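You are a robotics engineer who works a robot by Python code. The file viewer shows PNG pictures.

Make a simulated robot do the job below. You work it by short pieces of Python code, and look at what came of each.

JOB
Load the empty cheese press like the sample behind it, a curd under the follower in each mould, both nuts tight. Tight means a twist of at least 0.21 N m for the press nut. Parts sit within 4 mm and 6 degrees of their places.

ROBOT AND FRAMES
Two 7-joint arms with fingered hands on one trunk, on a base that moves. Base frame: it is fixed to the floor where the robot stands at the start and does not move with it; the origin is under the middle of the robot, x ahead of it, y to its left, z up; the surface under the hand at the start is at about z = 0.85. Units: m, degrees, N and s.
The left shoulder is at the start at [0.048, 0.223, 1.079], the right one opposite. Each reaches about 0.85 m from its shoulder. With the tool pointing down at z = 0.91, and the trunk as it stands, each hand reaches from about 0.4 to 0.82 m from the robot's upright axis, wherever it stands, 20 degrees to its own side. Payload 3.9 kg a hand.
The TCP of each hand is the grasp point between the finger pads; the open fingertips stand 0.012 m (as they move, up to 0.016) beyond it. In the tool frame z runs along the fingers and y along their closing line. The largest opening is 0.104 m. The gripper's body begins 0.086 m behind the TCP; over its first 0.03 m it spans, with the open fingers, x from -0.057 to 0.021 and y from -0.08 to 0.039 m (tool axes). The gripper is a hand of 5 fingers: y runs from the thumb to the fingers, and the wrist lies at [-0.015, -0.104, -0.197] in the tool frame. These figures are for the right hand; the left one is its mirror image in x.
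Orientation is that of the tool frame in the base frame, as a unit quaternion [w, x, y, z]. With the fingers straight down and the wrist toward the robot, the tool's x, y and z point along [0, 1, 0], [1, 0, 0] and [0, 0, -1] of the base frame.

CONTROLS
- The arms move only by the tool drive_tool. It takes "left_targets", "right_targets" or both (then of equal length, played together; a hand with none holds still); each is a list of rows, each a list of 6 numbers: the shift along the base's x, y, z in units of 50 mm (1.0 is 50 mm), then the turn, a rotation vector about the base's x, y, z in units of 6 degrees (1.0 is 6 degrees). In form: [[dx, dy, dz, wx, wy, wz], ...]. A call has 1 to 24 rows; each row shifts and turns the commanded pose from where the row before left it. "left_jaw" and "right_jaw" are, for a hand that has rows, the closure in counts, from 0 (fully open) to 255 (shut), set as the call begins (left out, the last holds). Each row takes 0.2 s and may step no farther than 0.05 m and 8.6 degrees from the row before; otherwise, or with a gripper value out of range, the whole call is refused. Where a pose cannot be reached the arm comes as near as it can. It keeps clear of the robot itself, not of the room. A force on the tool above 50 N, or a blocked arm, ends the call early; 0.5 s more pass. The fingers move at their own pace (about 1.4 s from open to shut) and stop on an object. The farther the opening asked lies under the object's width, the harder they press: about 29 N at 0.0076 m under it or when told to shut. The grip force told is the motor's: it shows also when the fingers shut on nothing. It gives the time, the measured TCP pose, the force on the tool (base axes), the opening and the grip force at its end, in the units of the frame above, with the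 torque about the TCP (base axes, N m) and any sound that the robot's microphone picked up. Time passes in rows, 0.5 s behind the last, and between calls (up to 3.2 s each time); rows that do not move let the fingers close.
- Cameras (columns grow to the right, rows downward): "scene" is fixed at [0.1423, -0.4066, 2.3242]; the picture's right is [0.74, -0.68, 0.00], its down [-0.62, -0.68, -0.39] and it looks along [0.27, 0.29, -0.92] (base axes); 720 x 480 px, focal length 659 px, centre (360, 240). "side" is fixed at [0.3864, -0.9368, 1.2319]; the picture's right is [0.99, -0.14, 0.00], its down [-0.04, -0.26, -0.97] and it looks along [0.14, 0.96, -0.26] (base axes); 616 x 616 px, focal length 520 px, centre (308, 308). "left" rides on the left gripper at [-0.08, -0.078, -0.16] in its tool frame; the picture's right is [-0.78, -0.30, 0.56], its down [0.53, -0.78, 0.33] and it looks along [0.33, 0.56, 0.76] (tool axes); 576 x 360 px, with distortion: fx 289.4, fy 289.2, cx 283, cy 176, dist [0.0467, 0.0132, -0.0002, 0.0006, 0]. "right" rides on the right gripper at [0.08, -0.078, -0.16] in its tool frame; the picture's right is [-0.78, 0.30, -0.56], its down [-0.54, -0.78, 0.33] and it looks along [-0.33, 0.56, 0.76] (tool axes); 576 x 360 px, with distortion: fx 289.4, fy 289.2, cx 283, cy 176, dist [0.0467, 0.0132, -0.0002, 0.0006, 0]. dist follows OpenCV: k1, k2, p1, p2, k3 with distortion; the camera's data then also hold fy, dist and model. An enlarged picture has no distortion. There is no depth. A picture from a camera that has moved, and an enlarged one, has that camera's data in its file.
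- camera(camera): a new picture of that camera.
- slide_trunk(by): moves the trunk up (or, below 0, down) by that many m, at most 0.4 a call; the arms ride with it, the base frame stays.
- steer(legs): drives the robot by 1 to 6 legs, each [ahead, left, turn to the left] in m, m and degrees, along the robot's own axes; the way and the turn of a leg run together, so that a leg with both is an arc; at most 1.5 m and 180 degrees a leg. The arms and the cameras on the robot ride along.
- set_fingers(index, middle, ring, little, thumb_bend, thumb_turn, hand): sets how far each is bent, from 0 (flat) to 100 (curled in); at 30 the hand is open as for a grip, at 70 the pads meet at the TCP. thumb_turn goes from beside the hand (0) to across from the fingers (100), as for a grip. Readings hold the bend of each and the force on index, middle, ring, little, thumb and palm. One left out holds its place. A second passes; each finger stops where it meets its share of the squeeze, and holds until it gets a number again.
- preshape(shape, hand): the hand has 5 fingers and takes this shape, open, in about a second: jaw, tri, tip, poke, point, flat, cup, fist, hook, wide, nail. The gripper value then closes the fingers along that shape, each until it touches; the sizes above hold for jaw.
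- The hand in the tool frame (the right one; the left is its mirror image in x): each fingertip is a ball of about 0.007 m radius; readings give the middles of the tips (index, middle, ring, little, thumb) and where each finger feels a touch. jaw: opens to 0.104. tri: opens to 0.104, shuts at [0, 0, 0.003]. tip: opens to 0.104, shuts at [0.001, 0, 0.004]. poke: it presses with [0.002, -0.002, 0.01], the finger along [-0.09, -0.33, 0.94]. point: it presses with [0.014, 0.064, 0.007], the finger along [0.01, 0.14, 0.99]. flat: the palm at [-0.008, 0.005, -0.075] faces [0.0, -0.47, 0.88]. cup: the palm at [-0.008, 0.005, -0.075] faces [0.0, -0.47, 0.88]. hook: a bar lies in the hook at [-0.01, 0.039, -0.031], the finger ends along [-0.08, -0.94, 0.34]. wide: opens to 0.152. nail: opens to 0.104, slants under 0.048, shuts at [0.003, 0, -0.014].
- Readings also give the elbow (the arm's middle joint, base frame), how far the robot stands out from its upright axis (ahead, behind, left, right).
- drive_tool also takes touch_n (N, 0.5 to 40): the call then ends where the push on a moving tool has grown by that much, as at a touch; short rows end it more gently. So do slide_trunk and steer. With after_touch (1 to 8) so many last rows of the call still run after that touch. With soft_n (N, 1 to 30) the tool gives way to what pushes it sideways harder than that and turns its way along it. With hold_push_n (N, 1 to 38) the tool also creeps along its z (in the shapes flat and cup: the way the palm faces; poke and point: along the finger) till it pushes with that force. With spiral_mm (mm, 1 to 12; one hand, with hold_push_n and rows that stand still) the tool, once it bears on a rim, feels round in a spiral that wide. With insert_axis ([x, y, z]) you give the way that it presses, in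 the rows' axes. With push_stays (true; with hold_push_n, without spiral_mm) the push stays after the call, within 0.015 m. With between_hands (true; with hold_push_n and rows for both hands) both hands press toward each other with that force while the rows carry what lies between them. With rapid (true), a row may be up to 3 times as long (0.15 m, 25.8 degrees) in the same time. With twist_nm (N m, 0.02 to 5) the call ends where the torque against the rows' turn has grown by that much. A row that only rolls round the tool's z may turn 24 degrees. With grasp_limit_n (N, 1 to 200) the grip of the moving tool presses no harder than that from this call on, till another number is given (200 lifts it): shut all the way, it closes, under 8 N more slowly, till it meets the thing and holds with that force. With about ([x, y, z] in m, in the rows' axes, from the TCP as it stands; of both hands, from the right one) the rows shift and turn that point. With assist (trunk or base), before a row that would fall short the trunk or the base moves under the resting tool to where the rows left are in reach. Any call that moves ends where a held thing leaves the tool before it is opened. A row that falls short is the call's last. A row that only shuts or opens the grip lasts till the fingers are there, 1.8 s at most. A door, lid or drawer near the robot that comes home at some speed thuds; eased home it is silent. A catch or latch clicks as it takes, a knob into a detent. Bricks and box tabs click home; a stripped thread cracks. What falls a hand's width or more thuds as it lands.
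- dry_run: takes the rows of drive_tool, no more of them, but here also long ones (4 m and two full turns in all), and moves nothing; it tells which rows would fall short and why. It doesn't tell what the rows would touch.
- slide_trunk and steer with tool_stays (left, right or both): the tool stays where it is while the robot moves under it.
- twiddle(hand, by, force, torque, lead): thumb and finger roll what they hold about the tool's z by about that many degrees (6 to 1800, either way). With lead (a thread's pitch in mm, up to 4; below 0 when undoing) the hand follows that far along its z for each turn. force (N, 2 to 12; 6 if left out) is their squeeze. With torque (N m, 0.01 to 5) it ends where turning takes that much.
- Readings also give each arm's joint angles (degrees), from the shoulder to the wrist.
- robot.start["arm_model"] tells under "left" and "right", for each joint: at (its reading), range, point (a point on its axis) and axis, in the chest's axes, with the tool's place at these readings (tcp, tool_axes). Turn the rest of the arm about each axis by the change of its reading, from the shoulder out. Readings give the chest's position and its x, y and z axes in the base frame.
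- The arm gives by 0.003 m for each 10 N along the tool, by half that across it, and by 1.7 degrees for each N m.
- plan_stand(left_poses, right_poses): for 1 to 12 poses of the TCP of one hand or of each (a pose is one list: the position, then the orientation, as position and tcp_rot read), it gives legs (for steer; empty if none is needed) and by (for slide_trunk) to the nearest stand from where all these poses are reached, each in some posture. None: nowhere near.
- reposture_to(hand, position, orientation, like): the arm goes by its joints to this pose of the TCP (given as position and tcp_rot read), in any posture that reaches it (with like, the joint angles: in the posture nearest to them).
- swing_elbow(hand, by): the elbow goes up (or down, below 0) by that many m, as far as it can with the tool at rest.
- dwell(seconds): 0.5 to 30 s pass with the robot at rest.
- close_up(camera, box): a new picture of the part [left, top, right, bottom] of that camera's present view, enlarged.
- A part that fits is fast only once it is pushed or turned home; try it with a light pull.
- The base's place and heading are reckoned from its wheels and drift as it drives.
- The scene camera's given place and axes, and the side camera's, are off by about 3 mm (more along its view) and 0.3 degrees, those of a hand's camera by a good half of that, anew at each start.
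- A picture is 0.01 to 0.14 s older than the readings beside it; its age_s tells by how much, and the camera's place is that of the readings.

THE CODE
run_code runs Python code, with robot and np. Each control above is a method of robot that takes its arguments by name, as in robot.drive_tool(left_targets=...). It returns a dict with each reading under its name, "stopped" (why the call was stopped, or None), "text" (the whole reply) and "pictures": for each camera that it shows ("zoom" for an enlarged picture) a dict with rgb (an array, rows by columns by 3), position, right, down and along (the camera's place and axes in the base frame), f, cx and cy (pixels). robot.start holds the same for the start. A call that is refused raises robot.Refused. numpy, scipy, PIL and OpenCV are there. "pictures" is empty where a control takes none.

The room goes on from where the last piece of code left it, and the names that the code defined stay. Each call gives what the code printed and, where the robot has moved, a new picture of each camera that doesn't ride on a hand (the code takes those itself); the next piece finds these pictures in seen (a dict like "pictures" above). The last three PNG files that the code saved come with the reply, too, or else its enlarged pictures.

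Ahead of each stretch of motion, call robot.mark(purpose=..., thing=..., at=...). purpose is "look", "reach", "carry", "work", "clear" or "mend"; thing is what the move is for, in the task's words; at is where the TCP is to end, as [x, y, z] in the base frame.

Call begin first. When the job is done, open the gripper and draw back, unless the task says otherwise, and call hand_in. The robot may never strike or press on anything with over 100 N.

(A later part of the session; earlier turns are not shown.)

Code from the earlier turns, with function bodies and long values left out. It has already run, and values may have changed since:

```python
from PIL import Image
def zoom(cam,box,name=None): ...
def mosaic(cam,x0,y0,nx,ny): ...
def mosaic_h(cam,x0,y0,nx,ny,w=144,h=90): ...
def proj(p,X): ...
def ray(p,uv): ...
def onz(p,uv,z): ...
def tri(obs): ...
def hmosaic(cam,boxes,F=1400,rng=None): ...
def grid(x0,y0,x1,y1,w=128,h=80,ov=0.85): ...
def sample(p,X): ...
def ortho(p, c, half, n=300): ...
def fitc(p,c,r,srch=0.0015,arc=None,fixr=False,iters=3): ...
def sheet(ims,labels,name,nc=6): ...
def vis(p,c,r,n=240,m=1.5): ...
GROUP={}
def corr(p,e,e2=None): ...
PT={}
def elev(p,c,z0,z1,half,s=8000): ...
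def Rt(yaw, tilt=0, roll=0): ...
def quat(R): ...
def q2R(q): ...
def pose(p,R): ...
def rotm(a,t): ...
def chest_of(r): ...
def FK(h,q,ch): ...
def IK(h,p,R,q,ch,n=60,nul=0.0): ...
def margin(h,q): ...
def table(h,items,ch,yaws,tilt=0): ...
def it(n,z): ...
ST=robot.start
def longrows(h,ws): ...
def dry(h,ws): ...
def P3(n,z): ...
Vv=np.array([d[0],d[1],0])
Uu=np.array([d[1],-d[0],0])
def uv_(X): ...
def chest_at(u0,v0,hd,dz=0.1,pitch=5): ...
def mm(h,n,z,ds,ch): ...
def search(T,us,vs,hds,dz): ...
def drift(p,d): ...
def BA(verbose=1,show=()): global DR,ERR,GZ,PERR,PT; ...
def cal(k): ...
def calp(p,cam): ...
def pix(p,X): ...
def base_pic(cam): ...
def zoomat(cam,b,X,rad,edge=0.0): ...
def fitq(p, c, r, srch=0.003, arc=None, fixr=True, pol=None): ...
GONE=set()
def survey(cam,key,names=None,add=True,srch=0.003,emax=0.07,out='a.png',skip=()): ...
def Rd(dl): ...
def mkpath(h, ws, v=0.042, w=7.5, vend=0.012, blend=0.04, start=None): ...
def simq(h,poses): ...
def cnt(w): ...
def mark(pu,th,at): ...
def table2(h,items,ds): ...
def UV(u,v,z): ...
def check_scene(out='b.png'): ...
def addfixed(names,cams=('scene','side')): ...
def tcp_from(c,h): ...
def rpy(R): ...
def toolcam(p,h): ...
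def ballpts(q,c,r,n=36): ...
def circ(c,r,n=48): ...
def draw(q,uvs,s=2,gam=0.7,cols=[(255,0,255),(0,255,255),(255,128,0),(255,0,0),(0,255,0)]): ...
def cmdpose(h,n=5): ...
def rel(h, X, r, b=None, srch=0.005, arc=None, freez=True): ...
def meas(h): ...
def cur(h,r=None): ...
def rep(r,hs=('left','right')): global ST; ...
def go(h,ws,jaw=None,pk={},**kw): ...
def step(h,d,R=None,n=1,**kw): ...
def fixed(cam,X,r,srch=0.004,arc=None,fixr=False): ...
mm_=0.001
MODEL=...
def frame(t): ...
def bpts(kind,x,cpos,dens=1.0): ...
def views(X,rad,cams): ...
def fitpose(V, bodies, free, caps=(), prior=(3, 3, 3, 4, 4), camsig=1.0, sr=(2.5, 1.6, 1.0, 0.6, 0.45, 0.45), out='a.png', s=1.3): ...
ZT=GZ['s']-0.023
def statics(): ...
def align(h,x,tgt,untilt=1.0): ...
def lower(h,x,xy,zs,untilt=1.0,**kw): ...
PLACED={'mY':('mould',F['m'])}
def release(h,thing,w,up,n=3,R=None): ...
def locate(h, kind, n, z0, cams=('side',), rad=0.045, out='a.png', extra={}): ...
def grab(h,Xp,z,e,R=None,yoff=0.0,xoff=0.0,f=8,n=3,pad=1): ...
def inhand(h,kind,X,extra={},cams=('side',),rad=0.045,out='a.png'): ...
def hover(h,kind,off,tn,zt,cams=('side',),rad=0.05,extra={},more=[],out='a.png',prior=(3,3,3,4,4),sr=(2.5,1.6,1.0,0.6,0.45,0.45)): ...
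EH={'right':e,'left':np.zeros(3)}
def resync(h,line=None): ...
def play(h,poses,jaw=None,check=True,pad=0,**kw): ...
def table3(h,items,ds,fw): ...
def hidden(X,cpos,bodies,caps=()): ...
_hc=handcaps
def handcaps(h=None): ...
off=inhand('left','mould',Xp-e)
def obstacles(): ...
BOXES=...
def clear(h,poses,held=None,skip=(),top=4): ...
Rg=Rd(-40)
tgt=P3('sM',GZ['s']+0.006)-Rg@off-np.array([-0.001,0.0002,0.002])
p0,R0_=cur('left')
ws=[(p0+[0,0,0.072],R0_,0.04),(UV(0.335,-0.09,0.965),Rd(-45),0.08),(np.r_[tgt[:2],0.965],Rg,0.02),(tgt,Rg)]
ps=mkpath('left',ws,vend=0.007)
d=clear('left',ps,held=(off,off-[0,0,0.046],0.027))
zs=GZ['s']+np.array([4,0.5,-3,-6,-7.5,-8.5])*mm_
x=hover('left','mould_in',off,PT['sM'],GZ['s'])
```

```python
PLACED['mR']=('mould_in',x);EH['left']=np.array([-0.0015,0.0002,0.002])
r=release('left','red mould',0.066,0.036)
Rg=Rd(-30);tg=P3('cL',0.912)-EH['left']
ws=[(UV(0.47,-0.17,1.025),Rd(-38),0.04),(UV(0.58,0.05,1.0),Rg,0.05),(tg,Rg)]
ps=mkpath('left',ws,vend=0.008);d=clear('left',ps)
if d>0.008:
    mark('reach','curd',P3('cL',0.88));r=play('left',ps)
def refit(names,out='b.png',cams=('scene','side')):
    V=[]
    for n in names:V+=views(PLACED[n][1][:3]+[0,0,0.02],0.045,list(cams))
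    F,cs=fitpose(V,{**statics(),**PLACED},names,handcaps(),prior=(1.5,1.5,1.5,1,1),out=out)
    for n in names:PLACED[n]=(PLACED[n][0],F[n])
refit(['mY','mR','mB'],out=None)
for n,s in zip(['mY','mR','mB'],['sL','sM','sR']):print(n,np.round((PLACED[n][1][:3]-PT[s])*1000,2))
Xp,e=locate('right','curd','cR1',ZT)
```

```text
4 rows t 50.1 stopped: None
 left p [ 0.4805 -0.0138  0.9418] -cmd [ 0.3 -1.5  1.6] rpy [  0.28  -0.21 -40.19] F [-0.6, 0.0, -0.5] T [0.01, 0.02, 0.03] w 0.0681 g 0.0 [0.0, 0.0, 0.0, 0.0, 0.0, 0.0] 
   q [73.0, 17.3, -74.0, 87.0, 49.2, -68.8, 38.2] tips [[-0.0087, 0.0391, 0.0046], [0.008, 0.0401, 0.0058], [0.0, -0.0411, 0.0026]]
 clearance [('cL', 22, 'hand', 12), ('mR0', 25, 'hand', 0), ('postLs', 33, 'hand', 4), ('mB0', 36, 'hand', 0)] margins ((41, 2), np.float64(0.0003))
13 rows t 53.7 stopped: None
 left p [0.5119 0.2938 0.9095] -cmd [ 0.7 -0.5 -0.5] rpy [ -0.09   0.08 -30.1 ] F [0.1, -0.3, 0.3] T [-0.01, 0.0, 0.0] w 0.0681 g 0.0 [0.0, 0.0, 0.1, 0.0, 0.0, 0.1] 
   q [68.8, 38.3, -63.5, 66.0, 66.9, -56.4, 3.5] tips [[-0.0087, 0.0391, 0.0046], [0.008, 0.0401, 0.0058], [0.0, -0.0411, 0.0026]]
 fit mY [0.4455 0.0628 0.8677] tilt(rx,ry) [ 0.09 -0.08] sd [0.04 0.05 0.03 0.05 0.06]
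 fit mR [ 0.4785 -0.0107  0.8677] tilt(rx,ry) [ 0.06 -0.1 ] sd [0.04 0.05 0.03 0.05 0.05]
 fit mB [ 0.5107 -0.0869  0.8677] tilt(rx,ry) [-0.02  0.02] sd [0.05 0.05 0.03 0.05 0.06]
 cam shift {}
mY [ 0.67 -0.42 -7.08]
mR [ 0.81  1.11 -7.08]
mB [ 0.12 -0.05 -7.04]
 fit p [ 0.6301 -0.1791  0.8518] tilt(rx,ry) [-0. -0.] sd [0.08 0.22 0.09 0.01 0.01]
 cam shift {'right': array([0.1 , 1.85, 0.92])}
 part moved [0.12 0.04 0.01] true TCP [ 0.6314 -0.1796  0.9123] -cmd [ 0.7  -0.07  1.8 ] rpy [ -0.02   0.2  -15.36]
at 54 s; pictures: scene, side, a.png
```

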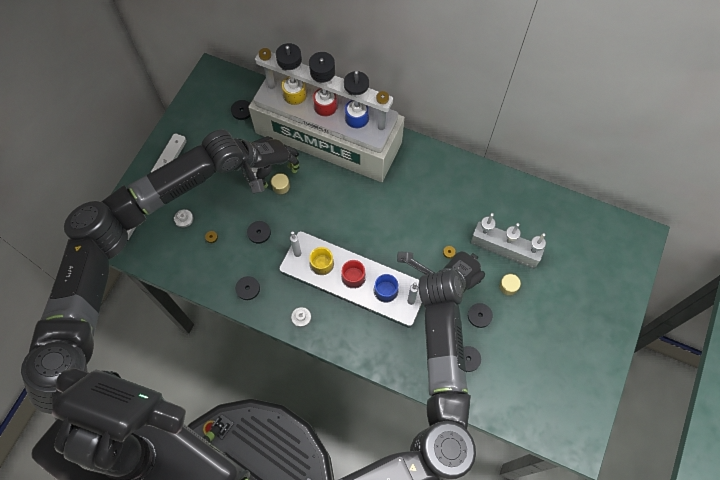

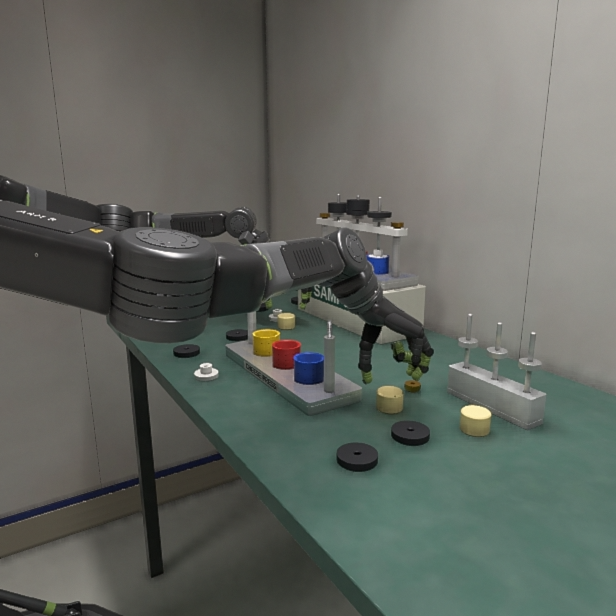

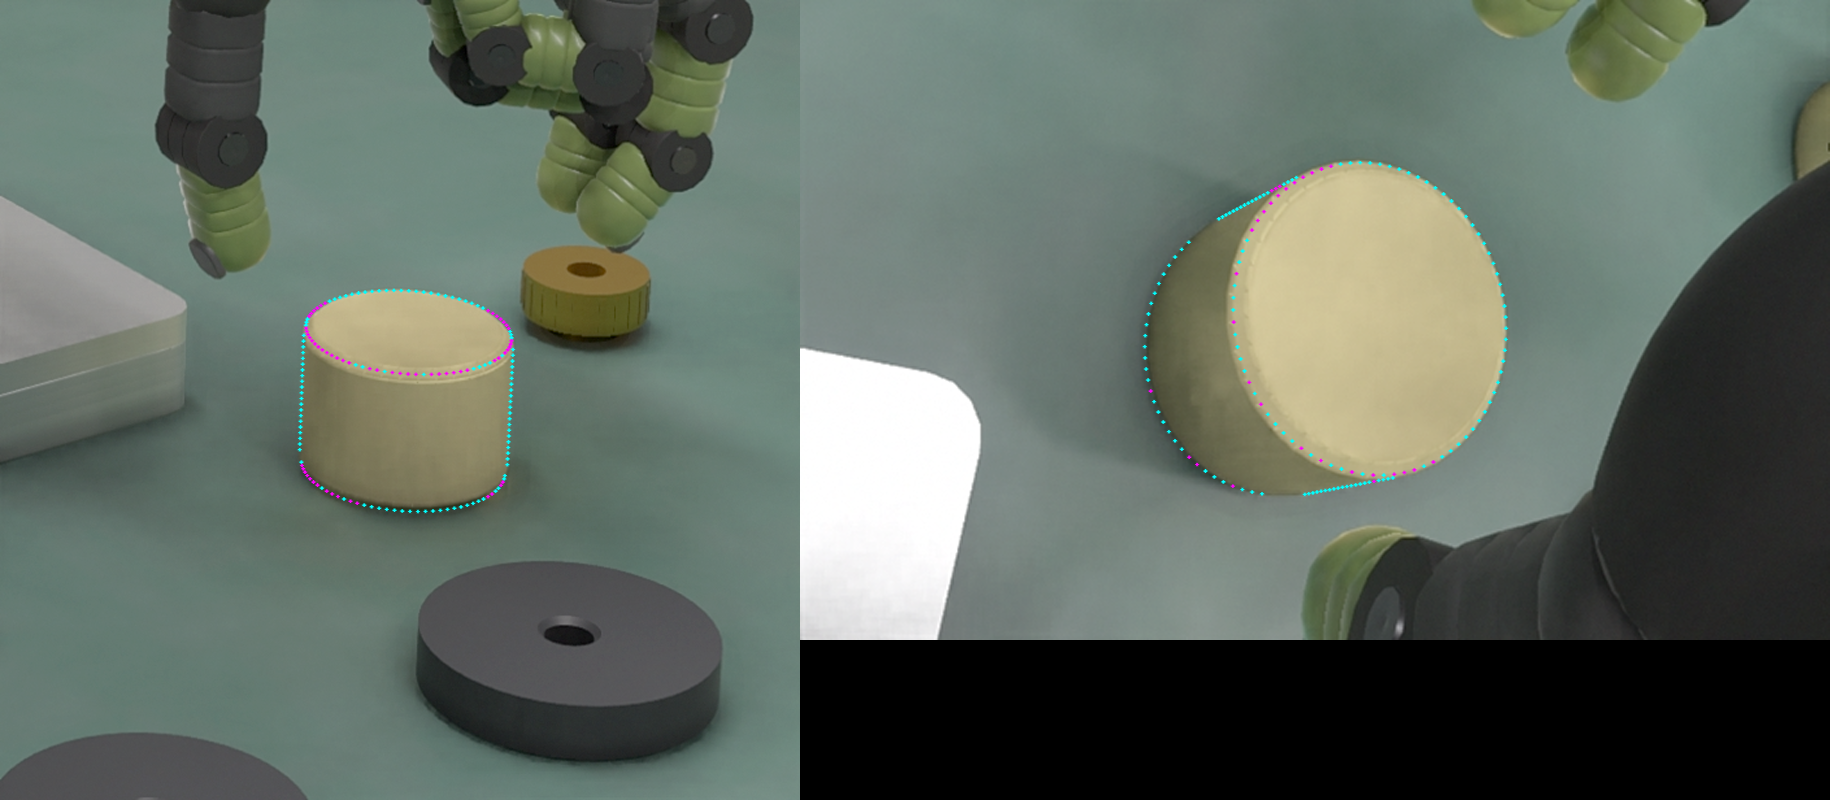

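```python
EH['right']=e
mark('reach','curd',P3('cR1',0.8815))
r=grab('right',Xp,0.8815,e,yoff=0.0012,f=6)
off=inhand('right','curd',Xp-e)
```

```text
3 rows t 54.8 stopped: None
 right p [ 0.6304 -0.1792  0.8804] -cmd [-0.2 -0.3  0.7] rpy [  0.01   0.16 -15.42] F [-0.1, 0.3, 0.8] T [-0.01, -0.04, 0.02] w 0.0645 g 0.1 [0.1, 0.0, 0.0, 0.0, 0.0, 0.0] 
   q [73.9, 33.2, -80.0, 68.4, -130.7, 57.9, -131.2] tips [[0.009, 0.039, 0.004], [-0.0083, 0.04, 0.0041], [0.0002, -0.0409, 0.0031]]
1 rows t 56.8 stopped: None
 right p [ 0.6307 -0.1793  0.8803] -cmd [ 0.1 -0.4  0.6] rpy [  0.01   0.16 -15.42] F [-1.2, -0.2, -0.3] T [-0.01, 0.02, 0.02] w 0.0369 g 5.7 [2.4, 2.7, 0.1, 0.1, 5.0, 0.0] 
   q [73.9, 33.2, -80.0, 68.3, -130.7, 57.9, -131.3] tips [[0.0076, 0.0244, 0.004], [-0.0094, 0.0244, 0.0031], [-0.0003, -0.0276, 0.0029]]
 fit p [ 0.6303 -0.1803  0.8514] tilt(rx,ry) [-1.42 -1.29] sd [0.25 0.14 0.31 0.21 0.29]
 cam shift {'right': array([-0.,  0., -0.])}
 origin in tool [-0.75 -0.93 30.06]
at 57 s; pictures: scene, side, a.png
```

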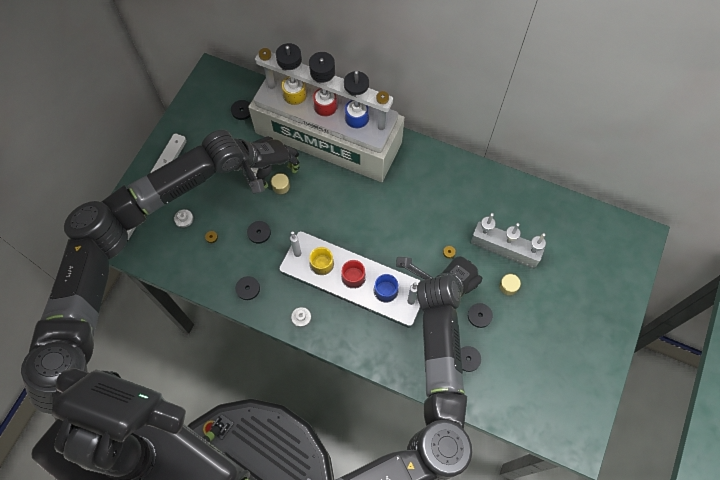

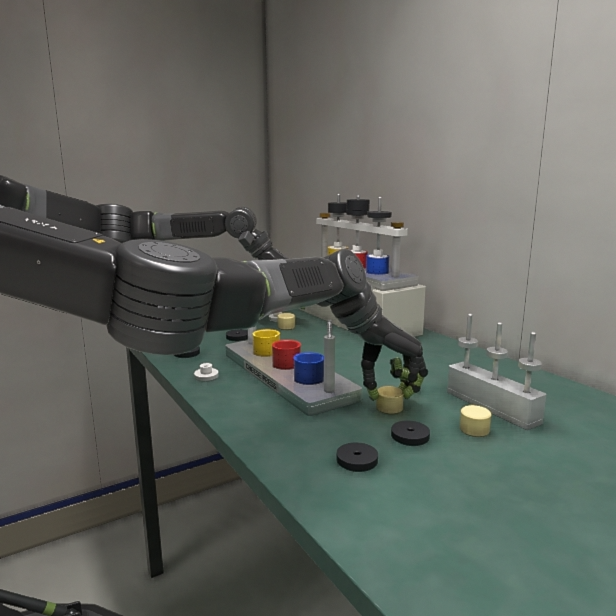

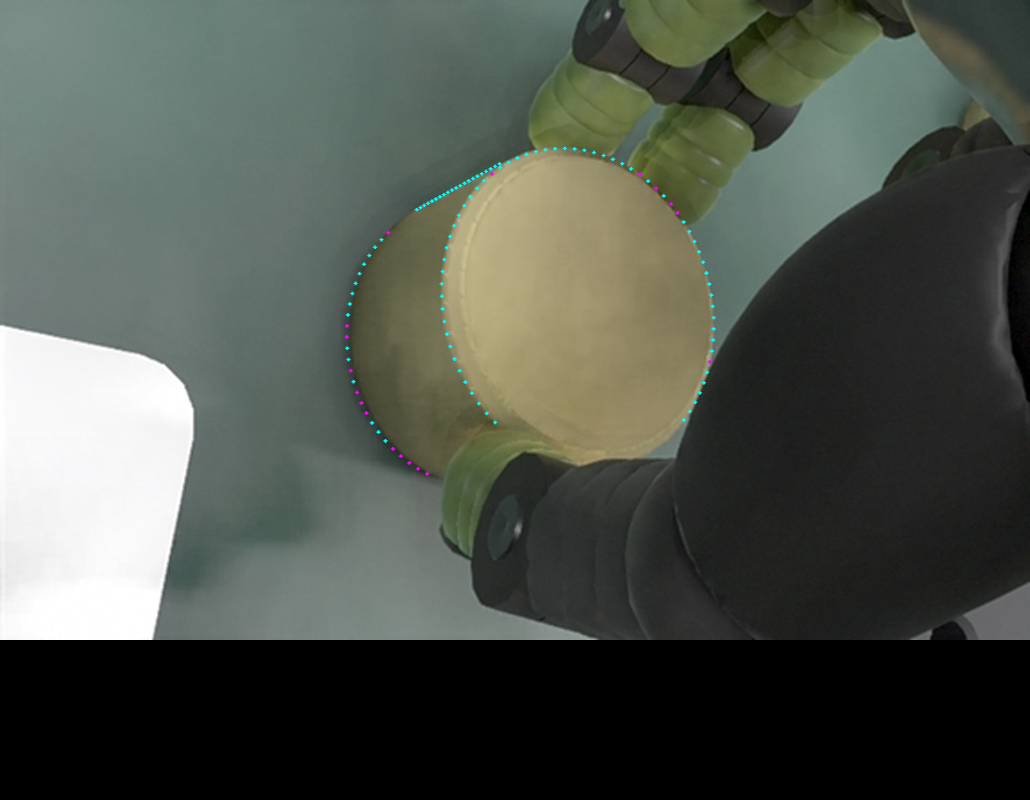

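```python
MODEL['curd']=dict(solid=[(21.5,2,30),(19.8,0,32)],circ=[],side=[(21.5,3,29)],fillet=[(19.5,30,2,1),(19.5,2,2,-1)])
_bp=bpts
def bpts(kind,x,cpos,dens=1.0):
    M=MODEL[kind];P,T=_bp(kind,x,cpos,dens) if(M['circ'] or M['side']) else(np.zeros((0,3)),np.zeros((0,3)));P=[P];T=[T]
    c=frame(x[3:5]).T@(cpos-x[:3])/mm_
    for rc,zc,rf,sg in M.get('fillet',[]):
        t_=np.linspace(0,2*np.pi,80,endpoint=False);u=np.stack([np.cos(t_),np.sin(t_),0*t_],1)
        d=c-(rc*u+[0,0,zc]);dr=(d*u).sum(1);dz=d[:,2]*sg
        a=np.arctan(-dr/dz);ok=(a>=0)|(sg>0);a=np.maximum(a,0)
        P.append(((rc+rf*np.cos(a))[:,None]*u+np.c_[0*a,0*a,zc+sg*rf*np.sin(a)])[ok]*mm_);T.append(np.stack([-u[:,1],u[:,0],0*t_],1)[ok])
    for a,b_ in M.get('lines',[]):
        a=a[0]*Uu+a[1]*Vv+[0,0,a[2]];b_=b_[0]*Uu+b_[1]*Vv+[0,0,b_[2]];n=int(np.linalg.norm(b_-a)/3)+2
        P.append((a+(b_-a)*np.linspace(0,1,n)[:,None])*mm_);T.append(np.tile((b_-a)/np.linalg.norm(b_-a),(n,1)))
    return np.concatenate(P),np.concatenate(T)
off=inhand('right','curd',Xp-e,out=None)
GONE.add('cR1');RIM=PLACED['mB'][1][2]+0.046
Rg=Rd(20);tgt=np.r_[PLACED['mB'][1][:2],RIM+0.005]-Rg@off-np.array([0,0.0003,0.0018])
p0,R0_=cur('right')
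ws=[(np.r_[p0[:2],1.05],Rd(-10),0.05),(np.r_[tgt[:2],1.05],Rg,0.04),(tgt,Rg)]
ps=mkpath('right',ws,vend=0.007);d=clear('right',ps,held=(off,off-[0,0,0.032],0.0215),skip=('mB',))
if d>0.004:
    mark('carry','curd',tgt-[0,0,0.02]);r=play('right',ps)
    x=hover('right','curd',off,PLACED['mB'][1],RIM)
```

```text
fit p [ 0.6312 -0.1806  0.8501] tilt(rx,ry) [-0.25 -0.45] sd [0.2  0.12 0.3  0.18 0.25]
 cam shift {'right': array([-0.,  0., -0.])}
 origin in tool [-1.18 -0.1  31.44]
 clearance [('postRs', 17, 'hand', 12), ('postR', 22, 'hand', 12), ('base', 23, 'held', 0), ('mR0', 35, 'held', 12)] margins ((19, 7), np.float64(0.0003))
13 rows t 59.9 stopped: None
 right p [ 0.5115 -0.0878  0.9489] -cmd [ 1.5 -1.5  0.5] rpy [-0.15  0.06 19.36] F [0.4, 0.7, -0.2] T [0.0, 0.01, 0.03] w 0.0364 g 6.4 [2.6, 2.9, 0.1, 0.0, 5.1, 0.0] 
   q [77.1, 37.5, -78.0, 93.2, -118.0, 60.4, -151.6] tips [[0.0092, 0.0236, 0.0041], [-0.0079, 0.0239, 0.0039], [-0.0003, -0.0276, 0.0029]]
 fit p [ 0.509  -0.0872  0.9184] tilt(rx,ry) [0.8  0.76] sd [0.08 0.07 0.05 0.13 0.17]
 cam shift {'right': array([0.13, 0.81, 0.82])}
 origin - target [-1.67 -0.32  4.67]
at 60 s; pictures: scene, side, a.png
```

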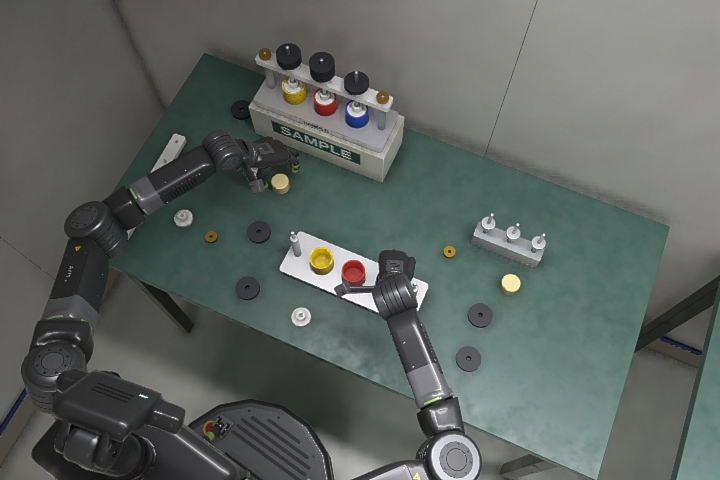

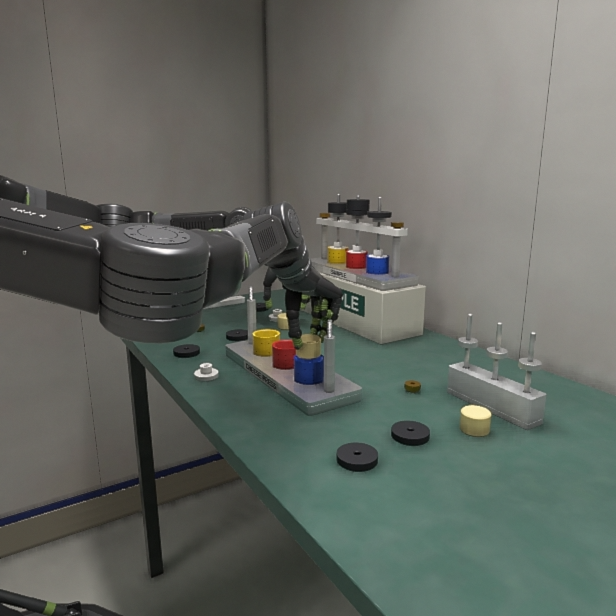

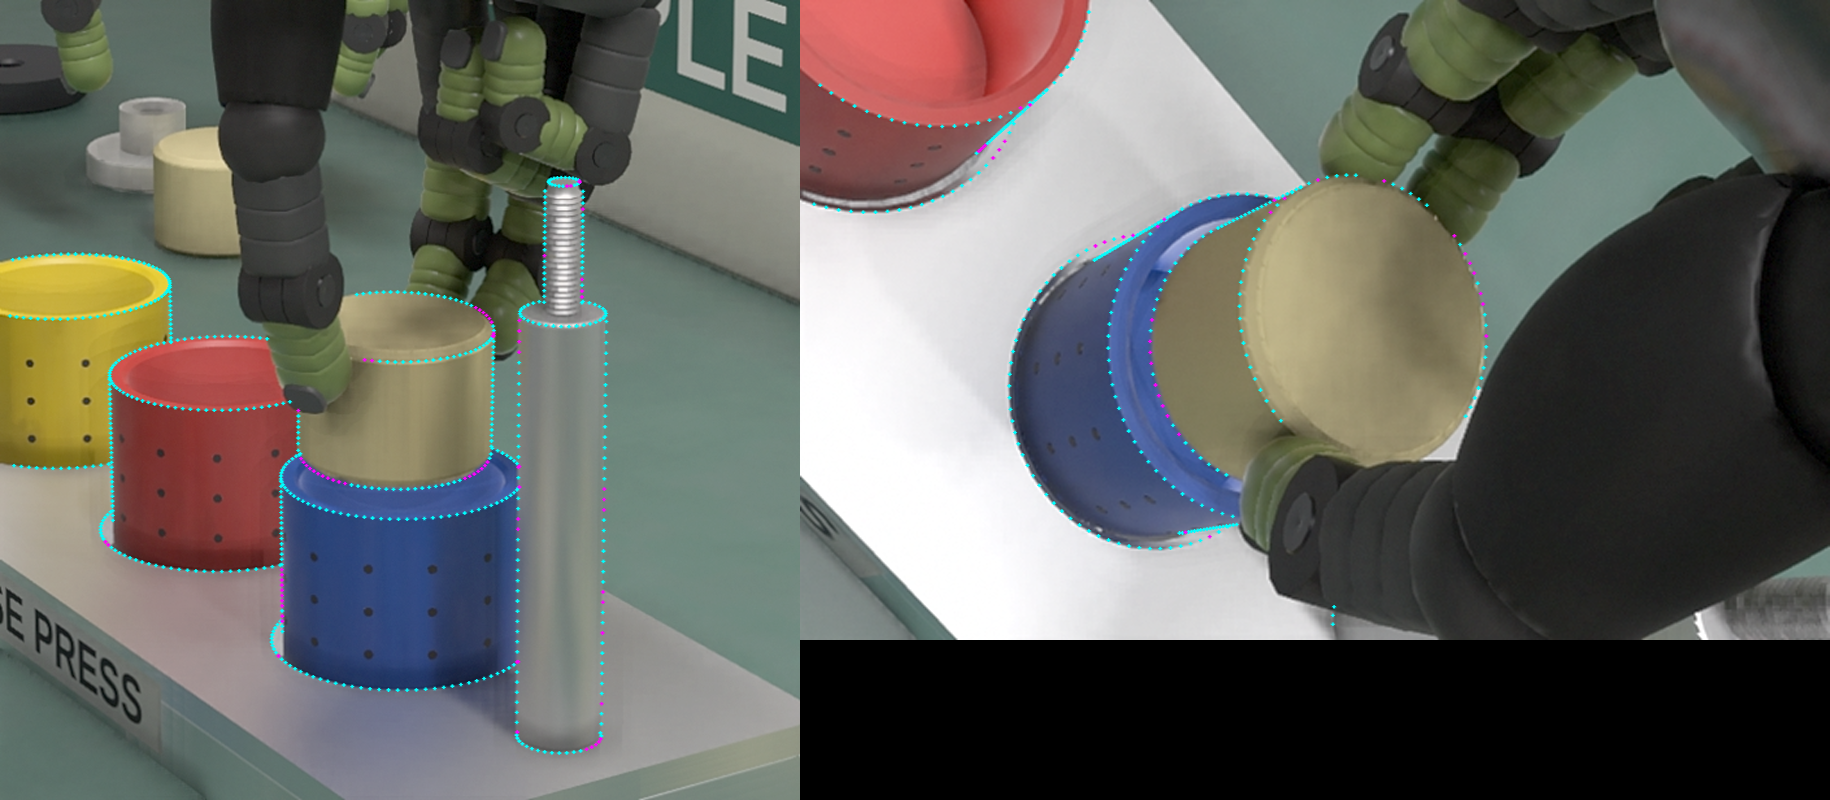

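```python
zs=RIM+np.array([2,-2,-7,-12,-16,-18])*mm_
r=lower('right',x,PLACED['mB'][1][:3]-[0.0004,0,0],zs,touch_n=3,untilt=0.7)
x=hover('right','curd',off,PLACED['mB'][1],RIM)
```

```text
6 rows t 61.5 stopped: None
 right p [ 0.5123 -0.0862  0.9253] -cmd [ 1.3 -0.5 -0.4] rpy [-0.81  0.15 19.46] F [-0.3, 0.4, -0.1] T [0.04, 0.02, -0.02] w 0.0362 g 5.9 [2.6, 3.0, 0.1, 0.0, 5.0, 0.0] 
   q [75.2, 36.8, -79.2, 92.2, -120.6, 58.4, -151.1] tips [[0.0092, 0.0236, 0.0041], [-0.0079, 0.0239, 0.0039], [-0.0003, -0.0276, 0.0029]]
 fit p [ 0.5107 -0.0862  0.8962] tilt(rx,ry) [1.18 0.57] sd [0.15 0.1  0.06 0.15 0.22]
 cam shift {'right': array([-0.66,  0.73,  0.2 ])}
 origin - target [ -0.06   0.72 -17.57]
at 62 s; pictures: scene, side, a.png
```

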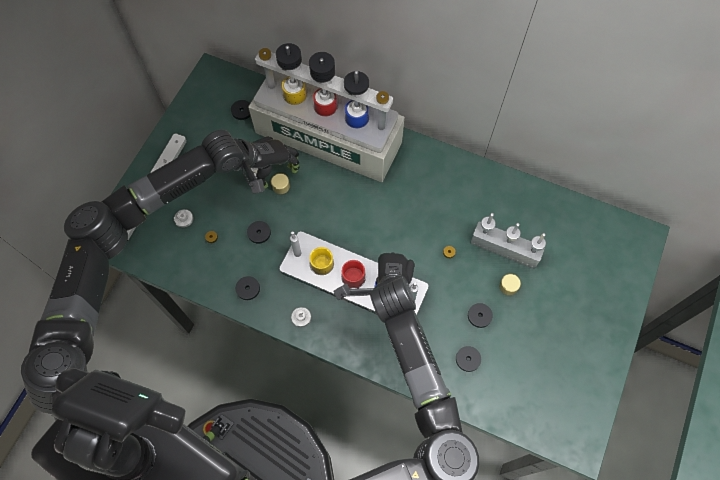

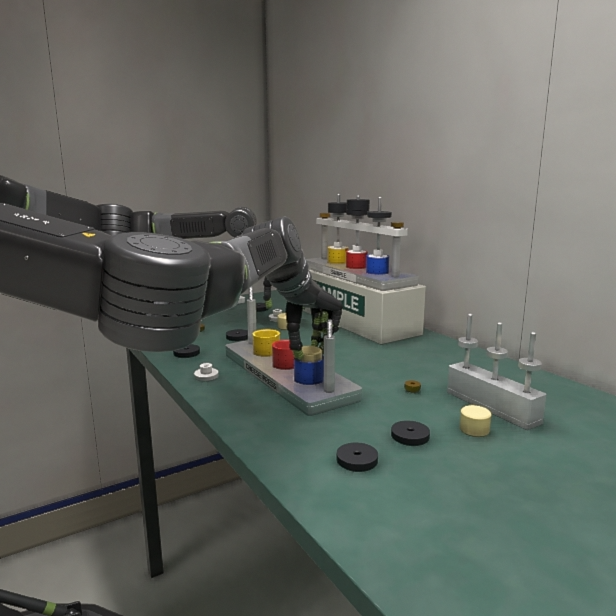

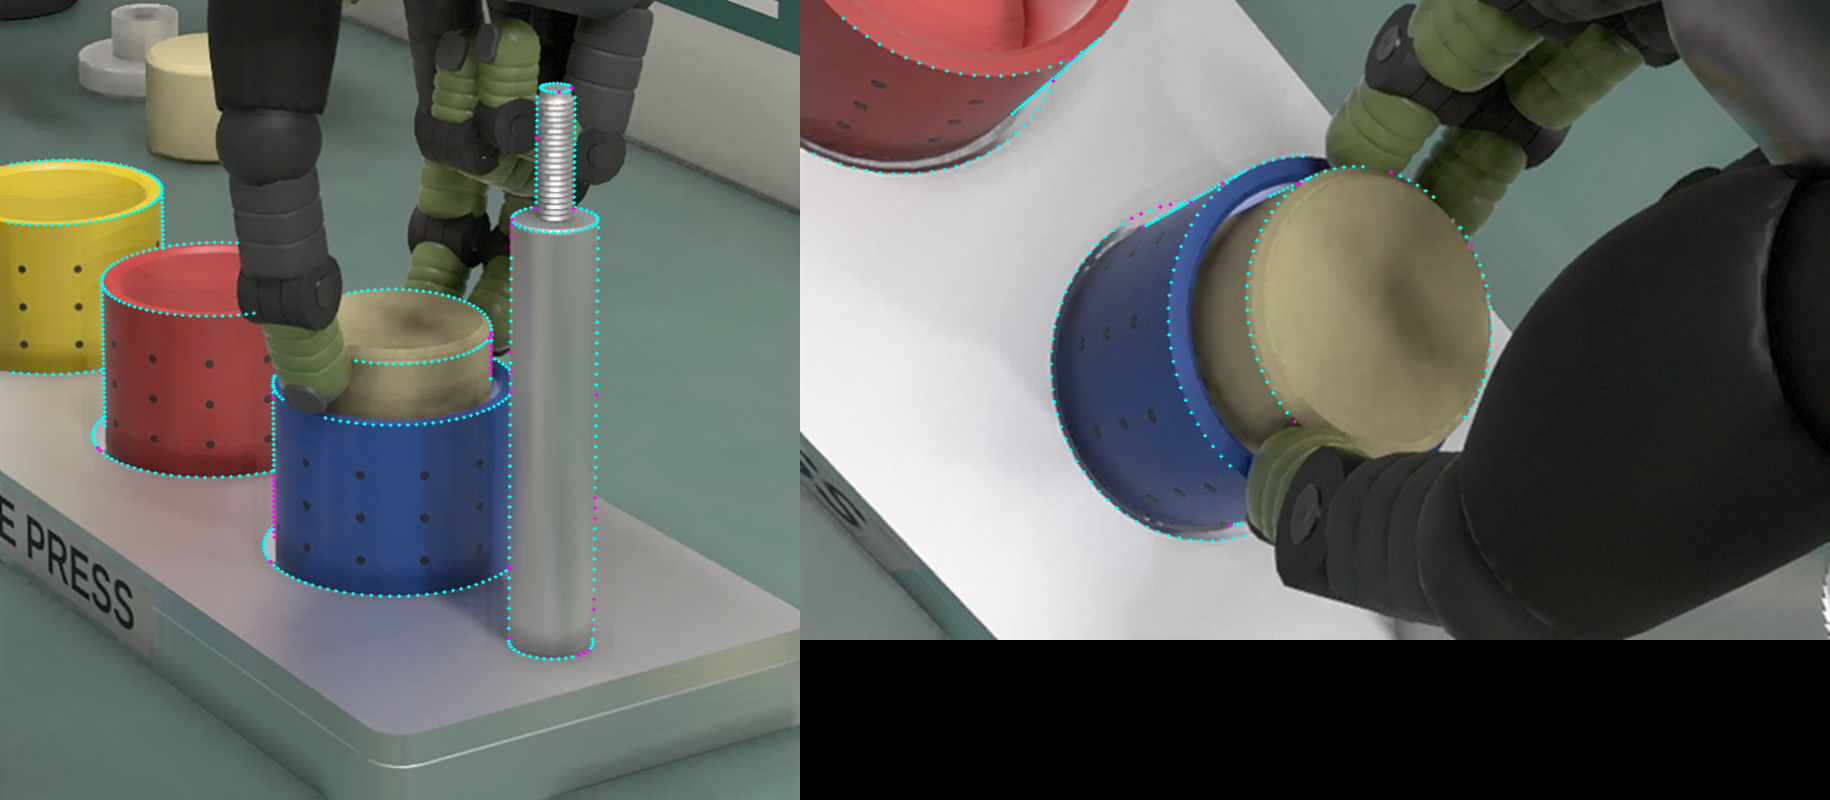

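```python
r=release('right','curd',0.054,0.022,n=2)
Rg=Rd(20);tg=P3('f1',ZT+0.052)-np.array([-0.0003,0.0003,0.0016])
ws=[(UV(0.40,-0.25,0.965),Rd(20),0.04),(tg+[0,0,0.035],Rg,0.03),(tg,Rg)]
ps=mkpath('right',ws,vend=0.008);d=clear('right',ps)
if d>0.008:
    mark('reach','follower',P3('f1',ZT+0.0233));r=play('right',ps,jaw=cnt(0.042))
    Xp,e=locate('right','foll','f1',ZT,cams=('side','scene'),rad=0.035)
    V=views(PLACED['mB'][1][:3]+[0,0,0.035],0.04,['scene','side'])
    F,cs=fitpose(V,{**statics(),**PLACED,'c':('curd',PLACED['mB'][1][:3]+[0,0,0.004])},['mB'],handcaps(),prior=(1,1,1,1,1),out='b.png')
```

```text
3 rows t 64.1 stopped: None
 right p [ 0.5106 -0.0863  0.9473] -cmd [-0.4 -0.6 -0.4] rpy [-0.81  0.15 19.46] F [0.1, -0.4, -0.5] T [-0.04, 0.0, -0.01] w 0.0536 g 0.1 [0.1, 0.0, 0.0, 0.1, 0.0, 0.0] 
   q [77.3, 37.2, -78.3, 93.4, -118.8, 60.7, -151.1] tips [[0.0086, 0.0341, 0.0038], [-0.0075, 0.0343, 0.0048], [0.0005, -0.0344, 0.0028]]
 clearance [('f1', 17, 'hand', 8), ('postRs', 22, 'hand', 0), ('postR', 25, 'hand', 0), ('mB0', 25, 'hand', 0)] margins ((22, 5), np.float64(0.0003))
9 rows t 66.4 stopped: None
 right p [0.3271 0.0007 0.9029] -cmd [-0.3 -0.6  0.7] rpy [-0.24  0.27 19.46] F [-0.3, 0.6, 0.1] T [0.0, 0.01, 0.01] w 0.0435 g 0.0 [0.0, 0.0, 0.0, 0.0, 0.0, 0.1] 
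   q [69.7, 25.6, -85.4, 117.4, -142.2, 76.9, -117.0] tips [[0.008, 0.0278, 0.0043], [-0.0092, 0.0285, 0.004], [-0.0003, -0.0288, 0.0038]]
 fit p [0.327  0.0039 0.8519] tilt(rx,ry) [-0. -0.] sd [0.05 0.25 0.1  0.01 0.01]
 cam shift {'right': array([ 1.34,  2.58, -3.45])}
 part moved [-0.06  2.36  0.11] true TCP [0.3285 0.0037 0.8998] -cmd [ 1.14  2.39 -2.37] rpy [-0.24  0.35 19.57]
 fit mB [ 0.5097 -0.0875  0.8678] tilt(rx,ry) [ 0.09 -0.06] sd [0.07 0.07 0.04 0.09 0.1 ]
 cam shift {}
at 66 s; pictures: scene, side, a.png, b.png
```

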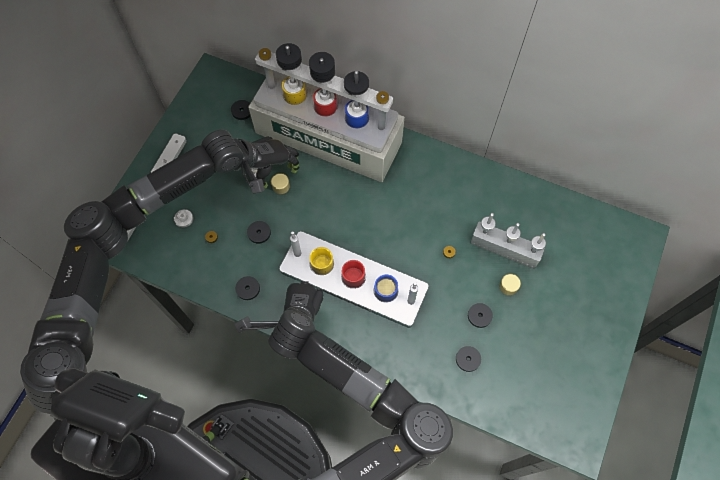

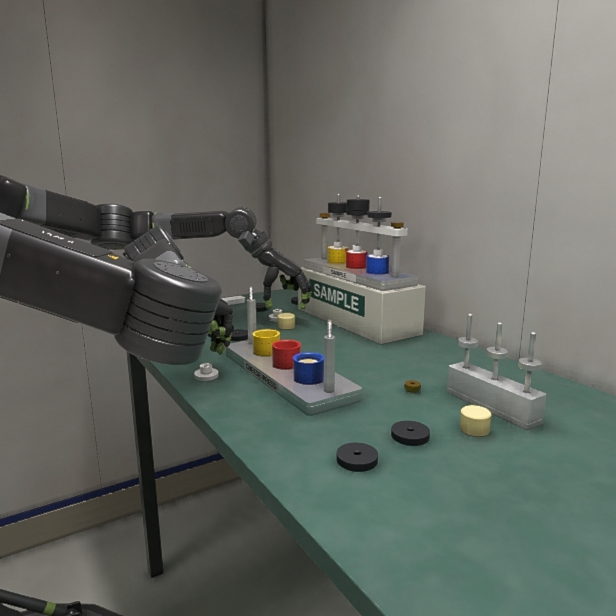

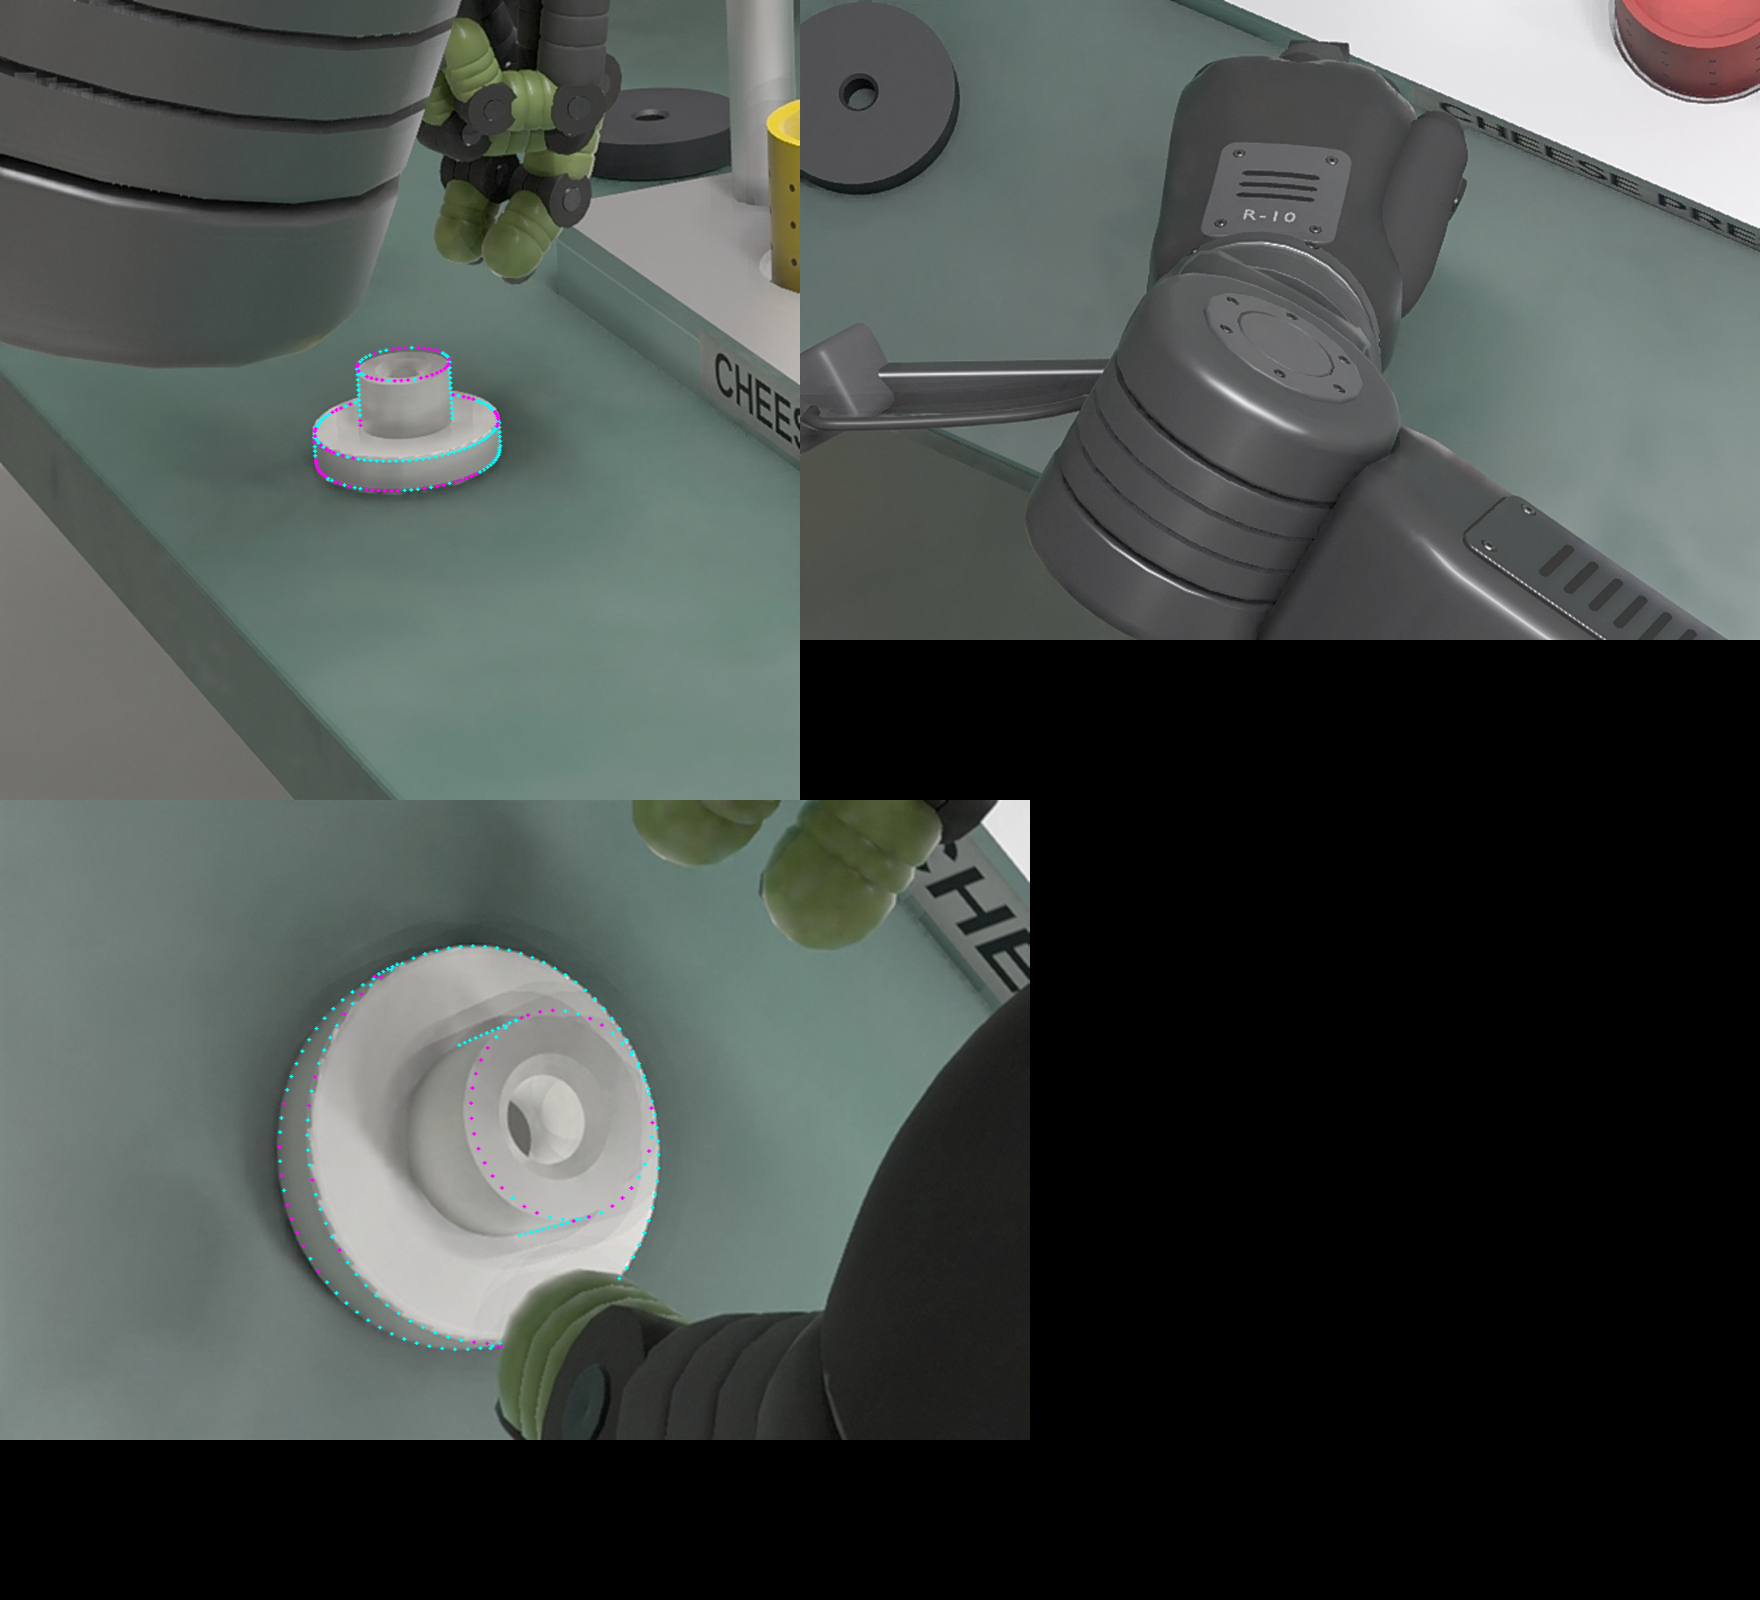

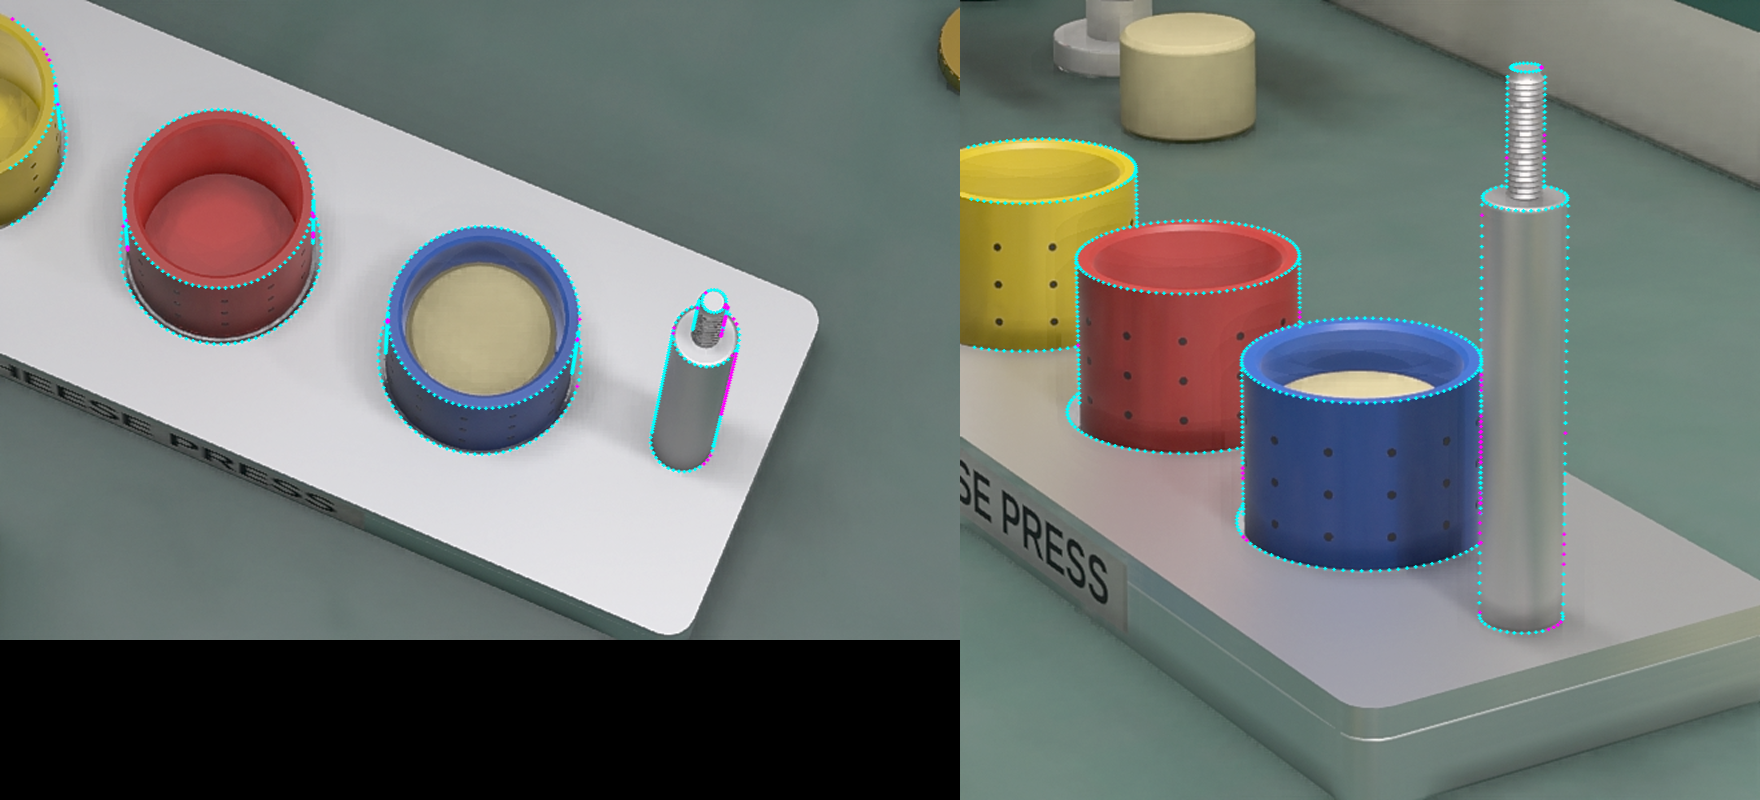

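```python
PLACED['mB']=('mould_in',F['mB'])
def circ_rz(q,c,r,z,arc=None,srch=0.0008):
    # radius and height of a circle on a known upright axis
    for i in range(3):
        cc,rr,e_=fitc(q,[c[0],c[1],z],r,srch,arc=arc)
        d=cc-q['position'];t_=(np.array(c[:2])-q['position'][:2])@d[:2]/(d[:2]@d[:2]);z=q['position'][2]+t_*d[2];r=rr*t_
    return round(r*1000,2),round((z-ZT)*1000,2),round(e_,2)
S=cal('S');C=cal('C')
for n in['f1','f2']:
    print(n,'disc top',circ_rz(S,PT[n],0.0224,ZT+0.009,srch=0.002),circ_rz(C,PT[n],0.0224,ZT+0.009),'boss',circ_rz(S,PT[n],0.011,ZT+0.024,srch=0.0015))
im=elev(S,PT['f1'],ZT-0.012,ZT+0.035,0.03,16000)
q=calp(zoomat('right',base_pic('right'),P3('f1',ZT+0.012),0.028),'right')
c,rr,e_=fitq(q,PT['f1'],0.011,0.003,fixr=False);print(c,rr,e_)
print('chamfer',fitc(q,c,0.0065,0.0006))
print('disc top',circ_rz(q,c,0.0224,ZT+0.009+c[2]-PT['f1'][2],srch=0.001))
Image.fromarray(im).save('a.png')
```

```text
f1 disc top (np.float64(22.23), np.float64(9.75), np.float64(0.16)) (np.float64(22.21), np.float64(9.63), np.float64(0.04)) boss (np.float64(11.07), np.float64(23.96), np.float64(0.04))
f2 disc top (np.float64(22.51), np.float64(9.76), np.float64(0.17)) (np.float64(22.23), np.float64(9.61), np.float64(0.04)) boss (np.float64(11.16), np.float64(24.0), np.float64(0.1))
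[0.3267 0.0014 0.8758] 0.010959859331844528 0.016676213127554546
chamfer (array([0.3267, 0.0014, 0.8758]), np.float64(0.006764371387762709), np.float64(0.007274291915357063))
disc top (np.float64(22.14), np.float64(9.69), np.float64(0.07))
at 66 s; pictures: a.png
```

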